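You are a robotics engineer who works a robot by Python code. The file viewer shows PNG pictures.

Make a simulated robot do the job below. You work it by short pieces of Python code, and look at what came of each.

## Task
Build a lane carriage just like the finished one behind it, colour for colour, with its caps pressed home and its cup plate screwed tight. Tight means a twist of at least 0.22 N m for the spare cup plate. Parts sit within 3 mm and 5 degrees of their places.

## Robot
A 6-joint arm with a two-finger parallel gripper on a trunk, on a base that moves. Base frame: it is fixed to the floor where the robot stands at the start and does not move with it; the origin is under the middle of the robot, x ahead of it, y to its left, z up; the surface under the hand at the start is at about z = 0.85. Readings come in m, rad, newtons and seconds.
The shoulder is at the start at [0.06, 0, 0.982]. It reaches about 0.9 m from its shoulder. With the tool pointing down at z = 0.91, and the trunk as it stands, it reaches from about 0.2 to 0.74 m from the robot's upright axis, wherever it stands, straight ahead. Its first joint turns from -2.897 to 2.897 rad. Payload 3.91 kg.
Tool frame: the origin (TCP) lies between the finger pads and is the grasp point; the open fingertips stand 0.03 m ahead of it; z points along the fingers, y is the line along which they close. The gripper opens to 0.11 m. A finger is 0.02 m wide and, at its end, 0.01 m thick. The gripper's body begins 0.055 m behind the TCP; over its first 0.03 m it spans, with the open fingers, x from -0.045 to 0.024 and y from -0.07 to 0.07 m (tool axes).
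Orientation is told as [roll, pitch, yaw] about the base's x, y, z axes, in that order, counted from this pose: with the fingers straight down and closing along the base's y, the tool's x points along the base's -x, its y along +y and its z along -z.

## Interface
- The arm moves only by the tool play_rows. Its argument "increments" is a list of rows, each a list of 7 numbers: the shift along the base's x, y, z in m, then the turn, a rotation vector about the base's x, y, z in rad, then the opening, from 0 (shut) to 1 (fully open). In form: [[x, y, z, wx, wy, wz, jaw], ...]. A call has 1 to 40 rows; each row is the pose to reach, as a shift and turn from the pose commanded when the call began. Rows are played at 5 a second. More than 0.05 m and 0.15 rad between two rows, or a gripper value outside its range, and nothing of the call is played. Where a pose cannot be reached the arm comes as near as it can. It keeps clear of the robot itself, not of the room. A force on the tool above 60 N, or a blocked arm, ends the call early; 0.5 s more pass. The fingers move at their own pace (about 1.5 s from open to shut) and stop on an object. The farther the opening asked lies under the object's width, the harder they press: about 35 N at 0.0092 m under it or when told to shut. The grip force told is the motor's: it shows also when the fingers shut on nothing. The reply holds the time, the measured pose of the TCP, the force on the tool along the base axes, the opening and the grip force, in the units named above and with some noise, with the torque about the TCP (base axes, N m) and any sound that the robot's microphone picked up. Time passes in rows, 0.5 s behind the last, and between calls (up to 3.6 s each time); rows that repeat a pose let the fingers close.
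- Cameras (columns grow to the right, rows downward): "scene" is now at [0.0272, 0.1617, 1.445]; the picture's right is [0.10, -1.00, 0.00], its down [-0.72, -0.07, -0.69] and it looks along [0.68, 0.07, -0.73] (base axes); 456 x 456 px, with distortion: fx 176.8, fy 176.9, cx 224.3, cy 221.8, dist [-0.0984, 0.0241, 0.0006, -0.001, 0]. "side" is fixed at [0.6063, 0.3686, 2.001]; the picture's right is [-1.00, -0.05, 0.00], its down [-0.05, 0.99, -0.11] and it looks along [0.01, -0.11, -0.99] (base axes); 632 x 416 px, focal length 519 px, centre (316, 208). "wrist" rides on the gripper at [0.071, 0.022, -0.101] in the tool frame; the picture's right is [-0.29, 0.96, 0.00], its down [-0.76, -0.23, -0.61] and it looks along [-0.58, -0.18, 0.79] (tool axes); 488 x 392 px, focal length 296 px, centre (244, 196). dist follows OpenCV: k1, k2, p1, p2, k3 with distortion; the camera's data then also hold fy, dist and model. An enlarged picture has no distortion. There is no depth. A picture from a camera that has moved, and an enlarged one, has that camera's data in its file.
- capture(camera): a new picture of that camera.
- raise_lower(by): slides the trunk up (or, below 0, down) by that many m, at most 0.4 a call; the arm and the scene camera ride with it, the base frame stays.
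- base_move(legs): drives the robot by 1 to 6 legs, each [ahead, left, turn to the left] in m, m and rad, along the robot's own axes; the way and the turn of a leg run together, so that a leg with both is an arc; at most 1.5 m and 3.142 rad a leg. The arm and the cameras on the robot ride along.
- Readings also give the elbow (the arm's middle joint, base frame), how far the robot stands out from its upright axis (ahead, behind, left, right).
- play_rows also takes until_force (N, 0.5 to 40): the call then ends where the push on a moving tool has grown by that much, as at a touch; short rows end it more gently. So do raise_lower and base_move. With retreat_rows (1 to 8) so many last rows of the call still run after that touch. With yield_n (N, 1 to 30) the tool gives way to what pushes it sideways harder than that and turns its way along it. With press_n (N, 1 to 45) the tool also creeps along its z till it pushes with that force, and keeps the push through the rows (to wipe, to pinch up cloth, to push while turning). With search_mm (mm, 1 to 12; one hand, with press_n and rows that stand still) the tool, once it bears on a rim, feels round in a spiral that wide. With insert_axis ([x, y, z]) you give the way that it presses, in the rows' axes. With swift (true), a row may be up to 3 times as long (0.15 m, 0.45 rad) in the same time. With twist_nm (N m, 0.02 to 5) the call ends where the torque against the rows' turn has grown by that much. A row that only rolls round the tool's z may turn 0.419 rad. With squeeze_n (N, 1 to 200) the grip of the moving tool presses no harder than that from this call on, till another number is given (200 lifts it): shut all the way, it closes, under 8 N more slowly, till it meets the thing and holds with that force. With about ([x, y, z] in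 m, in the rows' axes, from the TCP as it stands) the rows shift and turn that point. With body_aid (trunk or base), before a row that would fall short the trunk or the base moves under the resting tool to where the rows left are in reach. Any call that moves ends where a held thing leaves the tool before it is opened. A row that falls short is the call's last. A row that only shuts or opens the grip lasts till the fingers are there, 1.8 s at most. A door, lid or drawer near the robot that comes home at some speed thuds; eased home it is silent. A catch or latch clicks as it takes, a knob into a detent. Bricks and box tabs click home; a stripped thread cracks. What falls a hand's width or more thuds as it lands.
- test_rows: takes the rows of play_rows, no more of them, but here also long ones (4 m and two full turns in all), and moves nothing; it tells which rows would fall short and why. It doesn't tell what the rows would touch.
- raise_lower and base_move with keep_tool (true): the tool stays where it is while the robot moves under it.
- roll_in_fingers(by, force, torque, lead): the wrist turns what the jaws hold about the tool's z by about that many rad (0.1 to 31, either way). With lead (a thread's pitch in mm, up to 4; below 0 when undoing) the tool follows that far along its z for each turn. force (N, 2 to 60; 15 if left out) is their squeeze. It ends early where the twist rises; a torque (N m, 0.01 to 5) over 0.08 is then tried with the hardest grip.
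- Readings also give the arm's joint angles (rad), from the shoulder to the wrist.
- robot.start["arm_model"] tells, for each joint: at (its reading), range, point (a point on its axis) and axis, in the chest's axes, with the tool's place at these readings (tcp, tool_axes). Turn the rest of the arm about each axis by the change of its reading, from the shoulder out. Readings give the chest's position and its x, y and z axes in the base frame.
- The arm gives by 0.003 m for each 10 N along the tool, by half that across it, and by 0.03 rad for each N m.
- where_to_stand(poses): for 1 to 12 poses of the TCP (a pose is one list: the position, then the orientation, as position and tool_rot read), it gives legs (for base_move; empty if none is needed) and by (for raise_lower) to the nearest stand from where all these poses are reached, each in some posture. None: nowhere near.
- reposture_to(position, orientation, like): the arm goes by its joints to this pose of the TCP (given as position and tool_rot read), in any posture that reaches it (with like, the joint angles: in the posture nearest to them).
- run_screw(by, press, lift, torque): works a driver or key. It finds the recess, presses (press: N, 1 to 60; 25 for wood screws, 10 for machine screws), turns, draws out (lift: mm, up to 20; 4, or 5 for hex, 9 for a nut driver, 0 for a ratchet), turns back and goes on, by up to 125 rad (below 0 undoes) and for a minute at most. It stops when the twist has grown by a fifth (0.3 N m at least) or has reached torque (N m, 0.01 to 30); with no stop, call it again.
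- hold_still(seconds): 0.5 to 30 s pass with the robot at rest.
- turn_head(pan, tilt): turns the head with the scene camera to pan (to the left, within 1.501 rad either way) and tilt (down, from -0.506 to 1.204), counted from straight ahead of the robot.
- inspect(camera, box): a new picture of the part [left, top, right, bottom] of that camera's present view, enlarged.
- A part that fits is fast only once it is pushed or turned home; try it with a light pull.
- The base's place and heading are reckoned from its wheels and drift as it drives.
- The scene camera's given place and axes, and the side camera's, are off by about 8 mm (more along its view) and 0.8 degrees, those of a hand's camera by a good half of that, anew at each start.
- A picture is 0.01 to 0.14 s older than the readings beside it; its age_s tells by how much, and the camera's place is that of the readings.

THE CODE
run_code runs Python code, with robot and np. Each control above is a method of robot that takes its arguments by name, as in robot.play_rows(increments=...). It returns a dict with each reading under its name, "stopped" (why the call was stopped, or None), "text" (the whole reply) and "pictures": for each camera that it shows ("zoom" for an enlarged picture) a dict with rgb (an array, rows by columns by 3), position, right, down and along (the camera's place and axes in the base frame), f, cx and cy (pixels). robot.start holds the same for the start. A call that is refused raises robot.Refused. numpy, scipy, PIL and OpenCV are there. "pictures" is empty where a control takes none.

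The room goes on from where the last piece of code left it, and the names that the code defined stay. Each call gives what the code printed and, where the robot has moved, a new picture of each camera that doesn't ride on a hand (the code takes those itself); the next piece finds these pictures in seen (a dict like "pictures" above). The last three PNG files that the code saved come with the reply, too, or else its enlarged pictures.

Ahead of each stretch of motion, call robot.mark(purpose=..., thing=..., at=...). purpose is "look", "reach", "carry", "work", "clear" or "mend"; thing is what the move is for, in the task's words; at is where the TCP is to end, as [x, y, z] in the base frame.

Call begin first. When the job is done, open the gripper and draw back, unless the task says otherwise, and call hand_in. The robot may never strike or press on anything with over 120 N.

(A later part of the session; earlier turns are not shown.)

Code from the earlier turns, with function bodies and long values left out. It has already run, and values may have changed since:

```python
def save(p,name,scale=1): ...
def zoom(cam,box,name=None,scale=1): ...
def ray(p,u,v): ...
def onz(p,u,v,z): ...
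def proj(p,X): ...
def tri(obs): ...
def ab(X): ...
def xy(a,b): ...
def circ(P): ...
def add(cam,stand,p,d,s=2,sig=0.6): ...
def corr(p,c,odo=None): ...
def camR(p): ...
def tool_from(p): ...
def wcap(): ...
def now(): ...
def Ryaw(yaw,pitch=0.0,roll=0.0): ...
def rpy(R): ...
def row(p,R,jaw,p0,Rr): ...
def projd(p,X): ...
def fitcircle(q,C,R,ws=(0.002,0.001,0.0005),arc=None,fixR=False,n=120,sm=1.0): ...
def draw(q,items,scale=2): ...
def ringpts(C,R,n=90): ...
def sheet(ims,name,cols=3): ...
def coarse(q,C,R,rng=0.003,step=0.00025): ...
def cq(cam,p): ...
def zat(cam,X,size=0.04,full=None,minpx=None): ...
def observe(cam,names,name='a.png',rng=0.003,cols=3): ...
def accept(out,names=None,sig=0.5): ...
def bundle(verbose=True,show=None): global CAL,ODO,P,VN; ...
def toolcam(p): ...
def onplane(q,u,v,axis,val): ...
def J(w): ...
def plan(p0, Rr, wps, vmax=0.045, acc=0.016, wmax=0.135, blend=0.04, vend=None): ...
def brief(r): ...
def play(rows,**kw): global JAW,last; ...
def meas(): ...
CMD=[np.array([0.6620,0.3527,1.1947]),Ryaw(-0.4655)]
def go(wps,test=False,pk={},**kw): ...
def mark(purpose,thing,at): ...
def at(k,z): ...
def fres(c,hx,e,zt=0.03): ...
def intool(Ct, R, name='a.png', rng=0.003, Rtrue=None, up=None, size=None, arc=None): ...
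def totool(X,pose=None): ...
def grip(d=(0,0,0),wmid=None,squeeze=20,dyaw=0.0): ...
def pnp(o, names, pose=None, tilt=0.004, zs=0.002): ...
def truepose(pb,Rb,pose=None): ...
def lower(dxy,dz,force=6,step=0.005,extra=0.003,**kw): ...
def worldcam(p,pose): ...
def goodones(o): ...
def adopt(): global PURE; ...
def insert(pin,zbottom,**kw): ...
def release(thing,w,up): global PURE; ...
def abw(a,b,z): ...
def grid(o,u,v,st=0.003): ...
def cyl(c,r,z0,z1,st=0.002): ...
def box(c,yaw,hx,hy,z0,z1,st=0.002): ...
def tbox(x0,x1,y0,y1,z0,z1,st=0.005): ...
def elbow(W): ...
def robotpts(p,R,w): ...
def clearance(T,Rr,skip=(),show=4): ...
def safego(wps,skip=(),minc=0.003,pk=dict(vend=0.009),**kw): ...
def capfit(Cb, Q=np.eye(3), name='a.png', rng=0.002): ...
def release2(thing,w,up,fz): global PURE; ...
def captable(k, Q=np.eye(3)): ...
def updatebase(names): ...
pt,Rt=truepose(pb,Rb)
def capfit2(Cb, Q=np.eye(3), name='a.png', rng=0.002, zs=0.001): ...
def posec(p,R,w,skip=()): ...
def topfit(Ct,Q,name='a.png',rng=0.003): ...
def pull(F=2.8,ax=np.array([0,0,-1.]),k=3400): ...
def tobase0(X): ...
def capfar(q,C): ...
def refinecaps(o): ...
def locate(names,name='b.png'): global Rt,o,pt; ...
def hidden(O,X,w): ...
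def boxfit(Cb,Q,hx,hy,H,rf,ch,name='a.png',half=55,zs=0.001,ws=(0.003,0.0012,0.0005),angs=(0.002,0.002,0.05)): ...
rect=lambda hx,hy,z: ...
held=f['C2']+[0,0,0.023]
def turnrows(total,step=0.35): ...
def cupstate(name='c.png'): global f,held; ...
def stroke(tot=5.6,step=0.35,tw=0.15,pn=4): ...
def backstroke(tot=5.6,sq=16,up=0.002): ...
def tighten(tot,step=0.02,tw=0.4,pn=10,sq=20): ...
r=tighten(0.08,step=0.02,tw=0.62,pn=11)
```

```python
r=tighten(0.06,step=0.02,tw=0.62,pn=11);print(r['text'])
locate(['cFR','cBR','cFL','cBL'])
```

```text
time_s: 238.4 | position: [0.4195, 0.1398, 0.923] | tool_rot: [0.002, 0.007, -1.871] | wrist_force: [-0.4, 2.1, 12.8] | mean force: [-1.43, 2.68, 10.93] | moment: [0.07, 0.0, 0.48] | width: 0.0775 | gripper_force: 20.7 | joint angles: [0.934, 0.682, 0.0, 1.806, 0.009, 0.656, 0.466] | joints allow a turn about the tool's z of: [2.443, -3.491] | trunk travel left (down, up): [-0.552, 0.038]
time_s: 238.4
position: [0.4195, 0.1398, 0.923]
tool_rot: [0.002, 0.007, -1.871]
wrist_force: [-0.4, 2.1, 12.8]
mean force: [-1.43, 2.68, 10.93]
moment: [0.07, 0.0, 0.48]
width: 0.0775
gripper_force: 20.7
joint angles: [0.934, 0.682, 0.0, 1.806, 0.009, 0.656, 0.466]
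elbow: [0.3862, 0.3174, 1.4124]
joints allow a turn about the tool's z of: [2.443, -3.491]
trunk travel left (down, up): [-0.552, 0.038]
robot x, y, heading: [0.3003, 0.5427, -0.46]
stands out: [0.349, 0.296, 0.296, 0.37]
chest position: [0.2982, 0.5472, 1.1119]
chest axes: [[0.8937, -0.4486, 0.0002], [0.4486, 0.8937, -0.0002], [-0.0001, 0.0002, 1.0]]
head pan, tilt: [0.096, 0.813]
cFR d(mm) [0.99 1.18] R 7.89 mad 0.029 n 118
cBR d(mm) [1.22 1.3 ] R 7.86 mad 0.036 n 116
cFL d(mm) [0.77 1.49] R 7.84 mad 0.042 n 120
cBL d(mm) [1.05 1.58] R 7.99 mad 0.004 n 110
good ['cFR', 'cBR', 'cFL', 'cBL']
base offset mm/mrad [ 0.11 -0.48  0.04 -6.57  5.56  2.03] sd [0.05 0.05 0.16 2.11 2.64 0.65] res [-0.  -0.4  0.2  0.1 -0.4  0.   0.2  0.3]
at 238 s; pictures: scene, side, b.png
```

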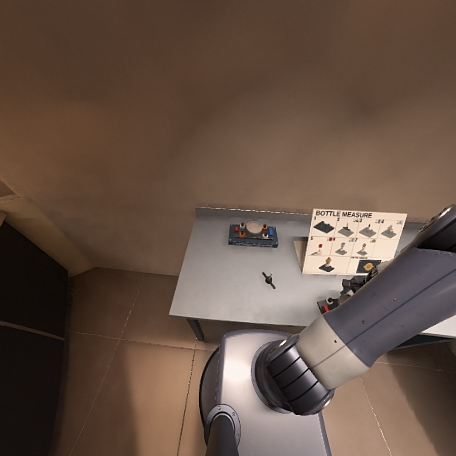

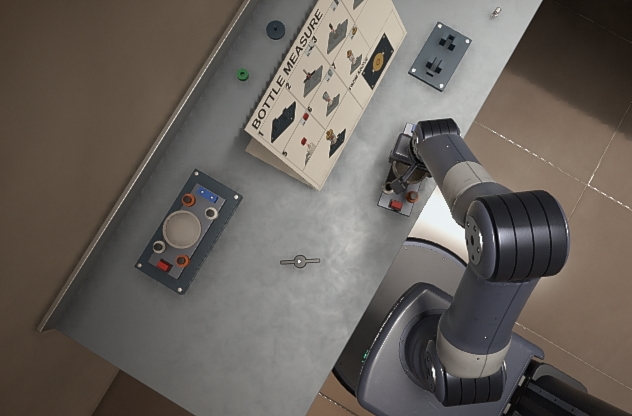

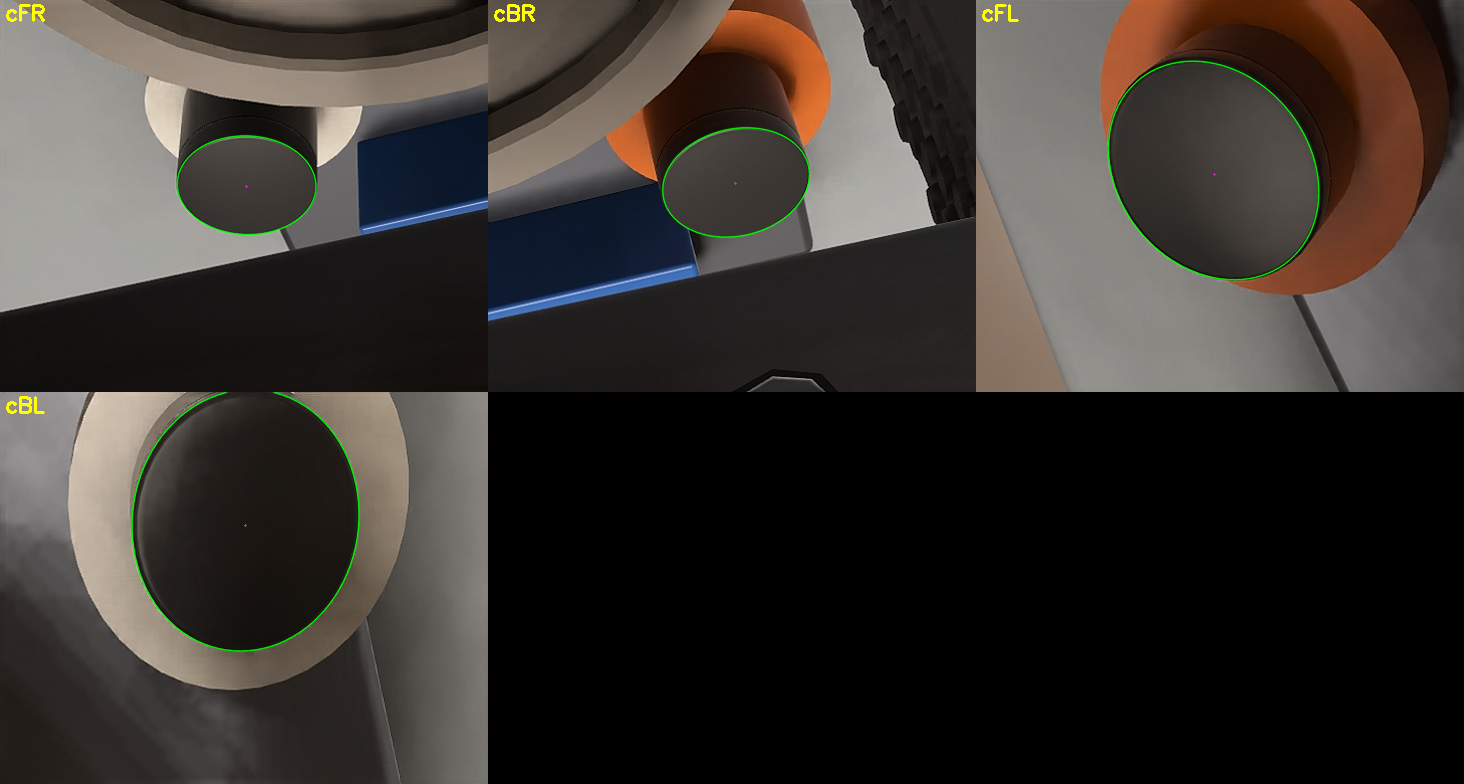

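```python
print(ab(CMD[0]))
tgt=abw(0.215,0.319,1.05)
mark('clear','cup plate',tgt)
p0=CMD[0]-[0,0,0.0035]
T=plan(CMD[0],CMD[1],[(at(CMD[0],0.975),None,J(0.097)),(tgt,None,1.0)])
rows=T.copy();rows[:,:3]-=p0;rows[:,6]=np.maximum(rows[:,6],J(0.095))
rows=[[0,0,0.003,0,0,0,0],[0,0,0.003,0,0,0,J(0.095)]]+rows.tolist()
print(np.round(rows,4))
t=robot.test_rows(increments=rows)['text'];print(t)
assert 'every row is in reach' in t
r=play(rows);CMD[:]=meas();print(r['text'])
zoom('side',[365,115,450,222],'a.png',1.5)
zoom('side',[130,160,250,300],'b.png',1.5)
save(wcap(),'c.png',2)
```

```text
[0.306 0.318 0.923]
[[ 0.000e+00  0.000e+00  3.000e-03  0.000e+00  0.000e+00  0.000e+00
   0.000e+00]
 [ 0.000e+00  0.000e+00  3.000e-03  0.000e+00  0.000e+00  0.000e+00
   8.636e-01]
 [ 0.000e+00  0.000e+00  1.150e-02  0.000e+00  0.000e+00  0.000e+00
   8.636e-01]
 [-2.000e-04  1.000e-04  3.280e-02  0.000e+00  0.000e+00  0.000e+00
   8.636e-01]
 [-1.220e-02  6.600e-03  6.400e-02  0.000e+00  0.000e+00  0.000e+00
   8.636e-01]
 [-3.630e-02  1.970e-02  8.950e-02  0.000e+00  0.000e+00  0.000e+00
   9.357e-01]
 [-5.970e-02  3.240e-02  1.116e-01  0.000e+00  0.000e+00  0.000e+00
   9.705e-01]
 [-7.420e-02  4.030e-02  1.252e-01  0.000e+00  0.000e+00  0.000e+00
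   9.920e-01]
 [-7.960e-02  4.320e-02  1.303e-01  0.000e+00  0.000e+00  0.000e+00
   1.000e+00]]
every row is in reach
time_s: 241.0 | position: [0.3397, 0.1812, 1.0487] | tool_rot: [-0.002, 0.003, -1.891] | wrist_force: [0.2, -0.6, 0.1] | moment: [0.03, -0.01, 0.02] | width: 0.1094 | gripper_force: 0.0 | joint angles: [1.141, 0.297, 0.0, 1.874, 0.0, 0.974, 0.283] | joints allow a turn about the tool's z of: [2.618, -3.142] | trunk travel left (down, up): [-0.552, 0.038]
time_s: 241.0
position: [0.3397, 0.1812, 1.0487]
tool_rot: [-0.002, 0.003, -1.891]
wrist_force: [0.2, -0.6, 0.1]
moment: [0.03, -0.01, 0.02]
width: 0.1094
gripper_force: 0.0
joint angles: [1.141, 0.297, 0.0, 1.874, 0.0, 0.974, 0.283]
elbow: [0.3498, 0.4404, 1.4708]
joints allow a turn about the tool's z of: [2.618, -3.142]
trunk travel left (down, up): [-0.552, 0.038]
robot x, y, heading: [0.3003, 0.5427, -0.46]
stands out: [0.296, 0.296, 0.296, 0.363]
chest position: [0.2982, 0.5468, 1.1119]
chest axes: [[0.8937, -0.4487, 0.0], [0.4487, 0.8937, 0.0002], [-0.0001, -0.0002, 1.0]]
head pan, tilt: [0.096, 0.813]
at 241 s; pictures: scene, side, a.png, b.png, c.png
```

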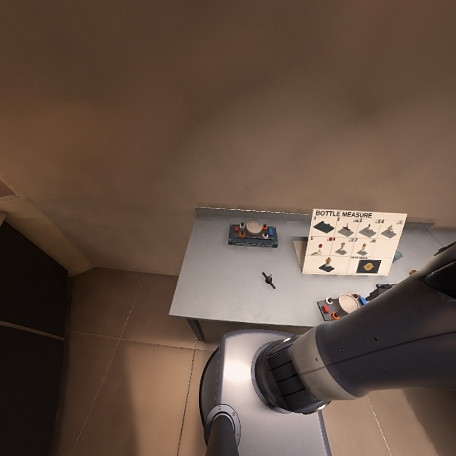

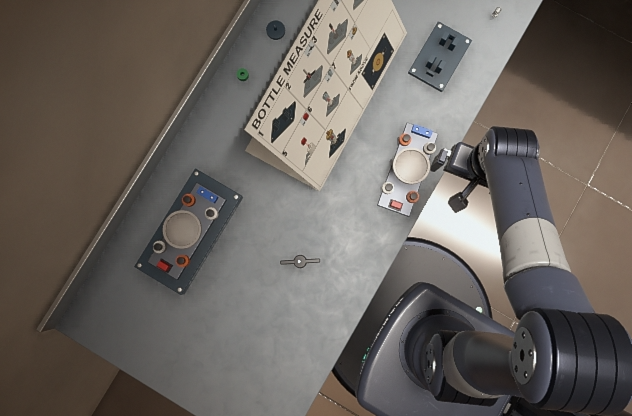

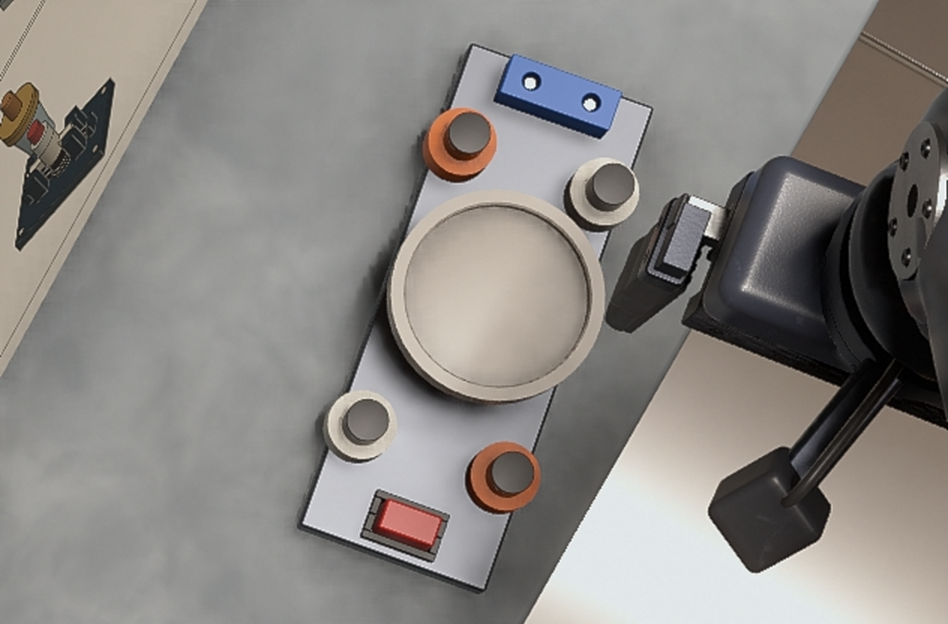

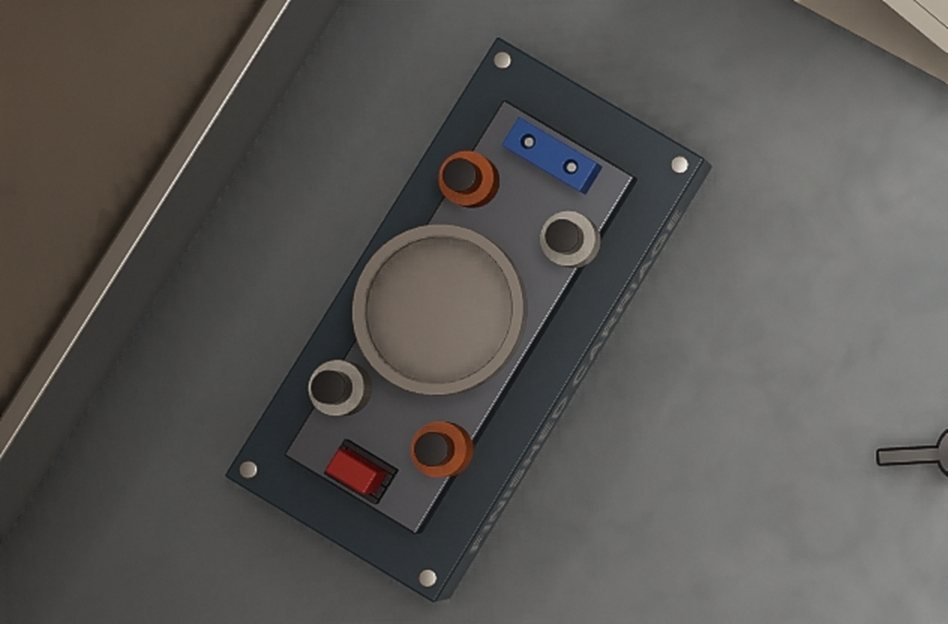

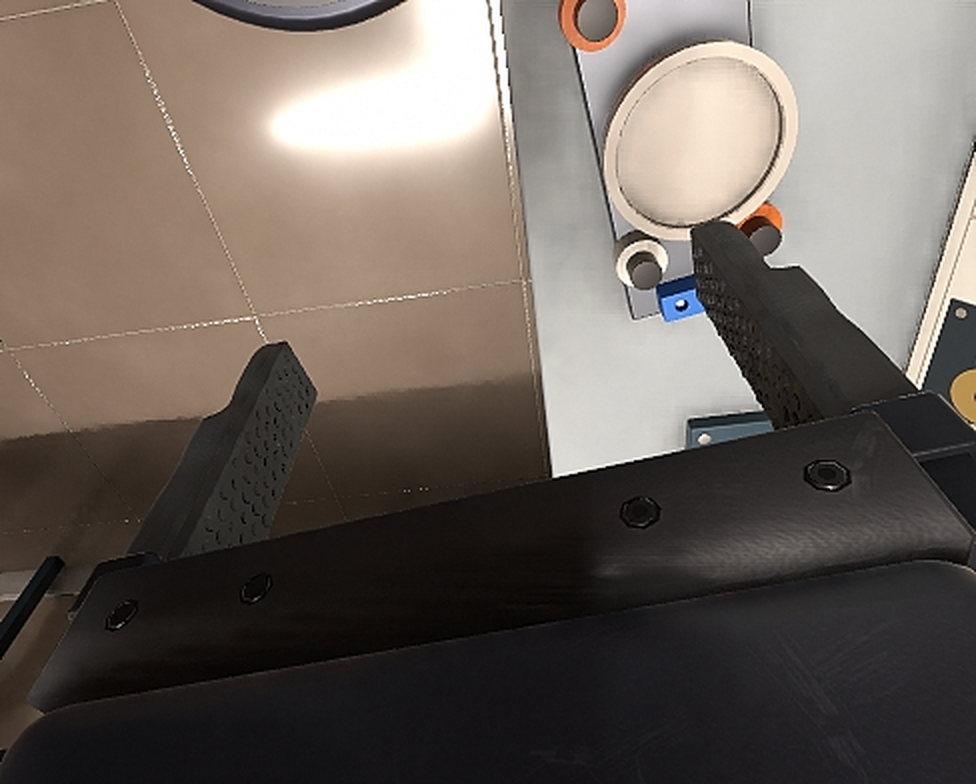

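```python
zoom('scene',[218,205,288,260],'a.png',2)
zoom('scene',[308,275,388,335],'b.png',2)
from PIL import Image
s0=robot.start['pictures']['side']['rgb'];s1=robot.capture(camera='side')['pictures']['side']['rgb']
Image.fromarray(np.vstack([s0,s1]).astype('uint8')).resize((1264,1664)).save('c.png')
try: updatebase(['dB','dF'])
except Exception as e: print('err',e)
Image.open('a.png').save('a2.png');Image.open('b.png').save('b2.png');Image.open('c.png').save('c2.png')
```

```text
dB d(mm) [ 1.07 -0.23] R 2.11 mad 0.016 n 120
dF d(mm) [ 0.98 -0.25] R 2.14 mad 0.031 n 120
plate moved (mm, mm, mrad) [ 0.55 -0.25  3.58] res 0.01
at 241 s; pictures: a2.png, b2.png, c2.png
```

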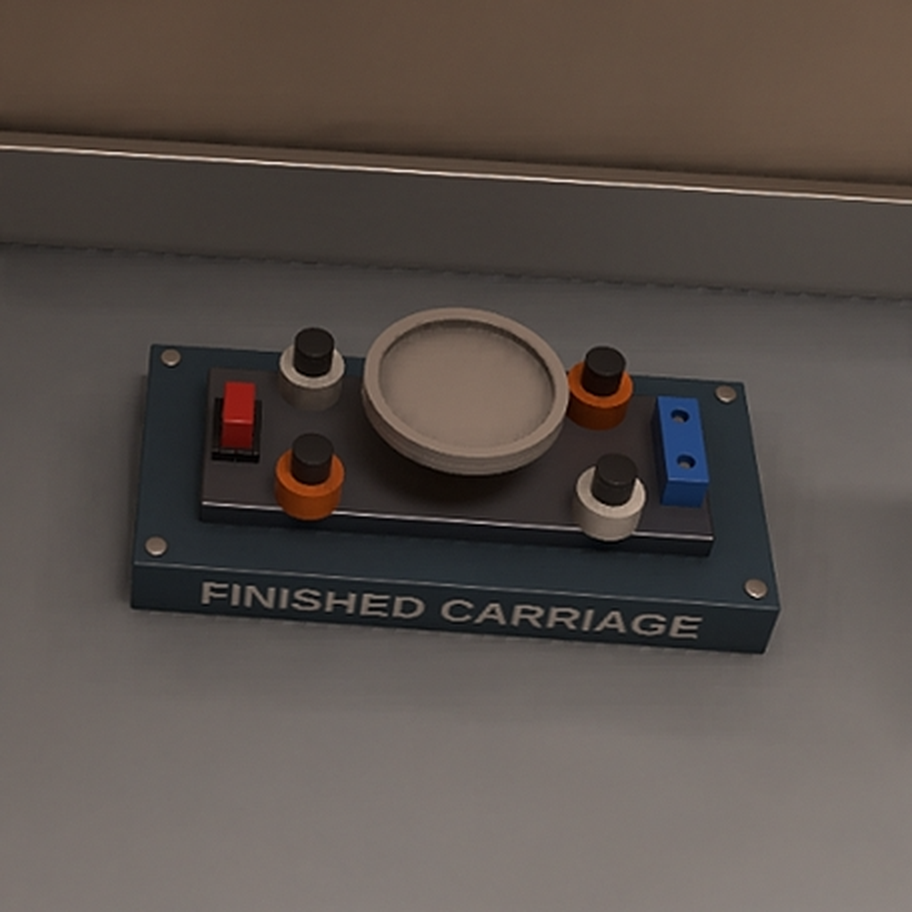

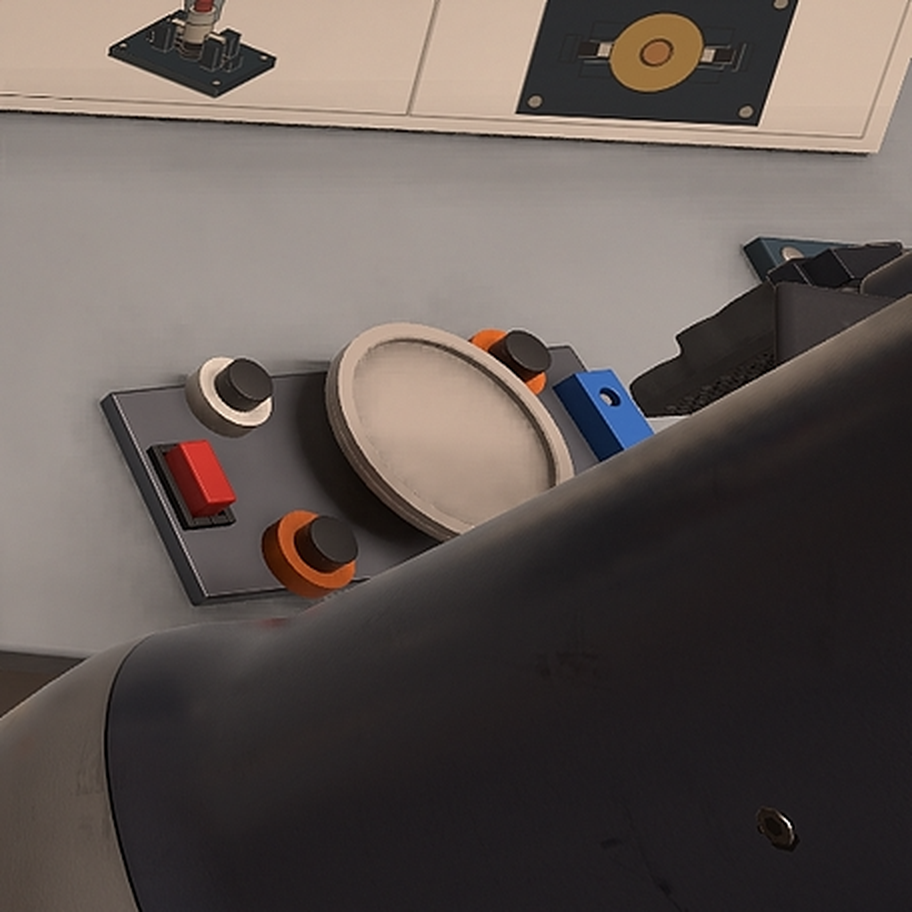

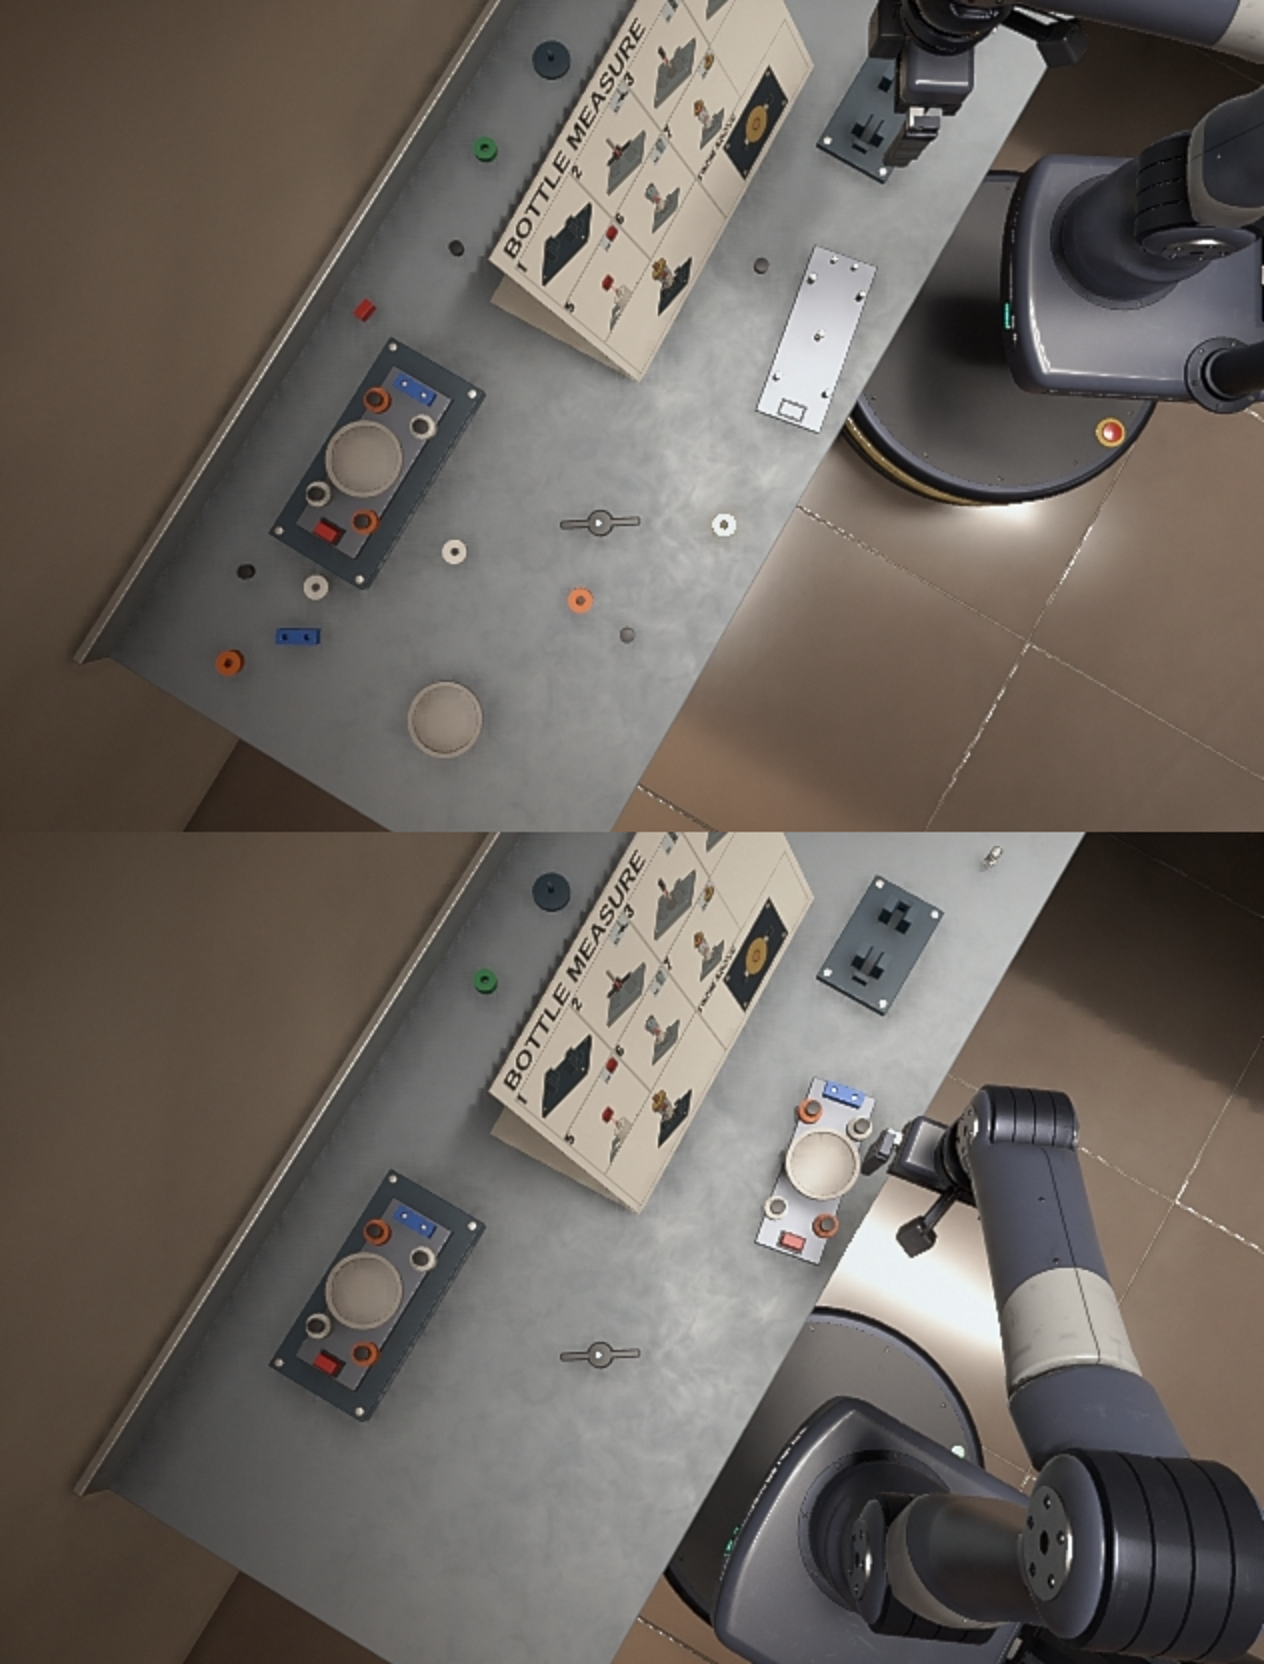

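Request:
hand_in()

```text
Handed in.
```

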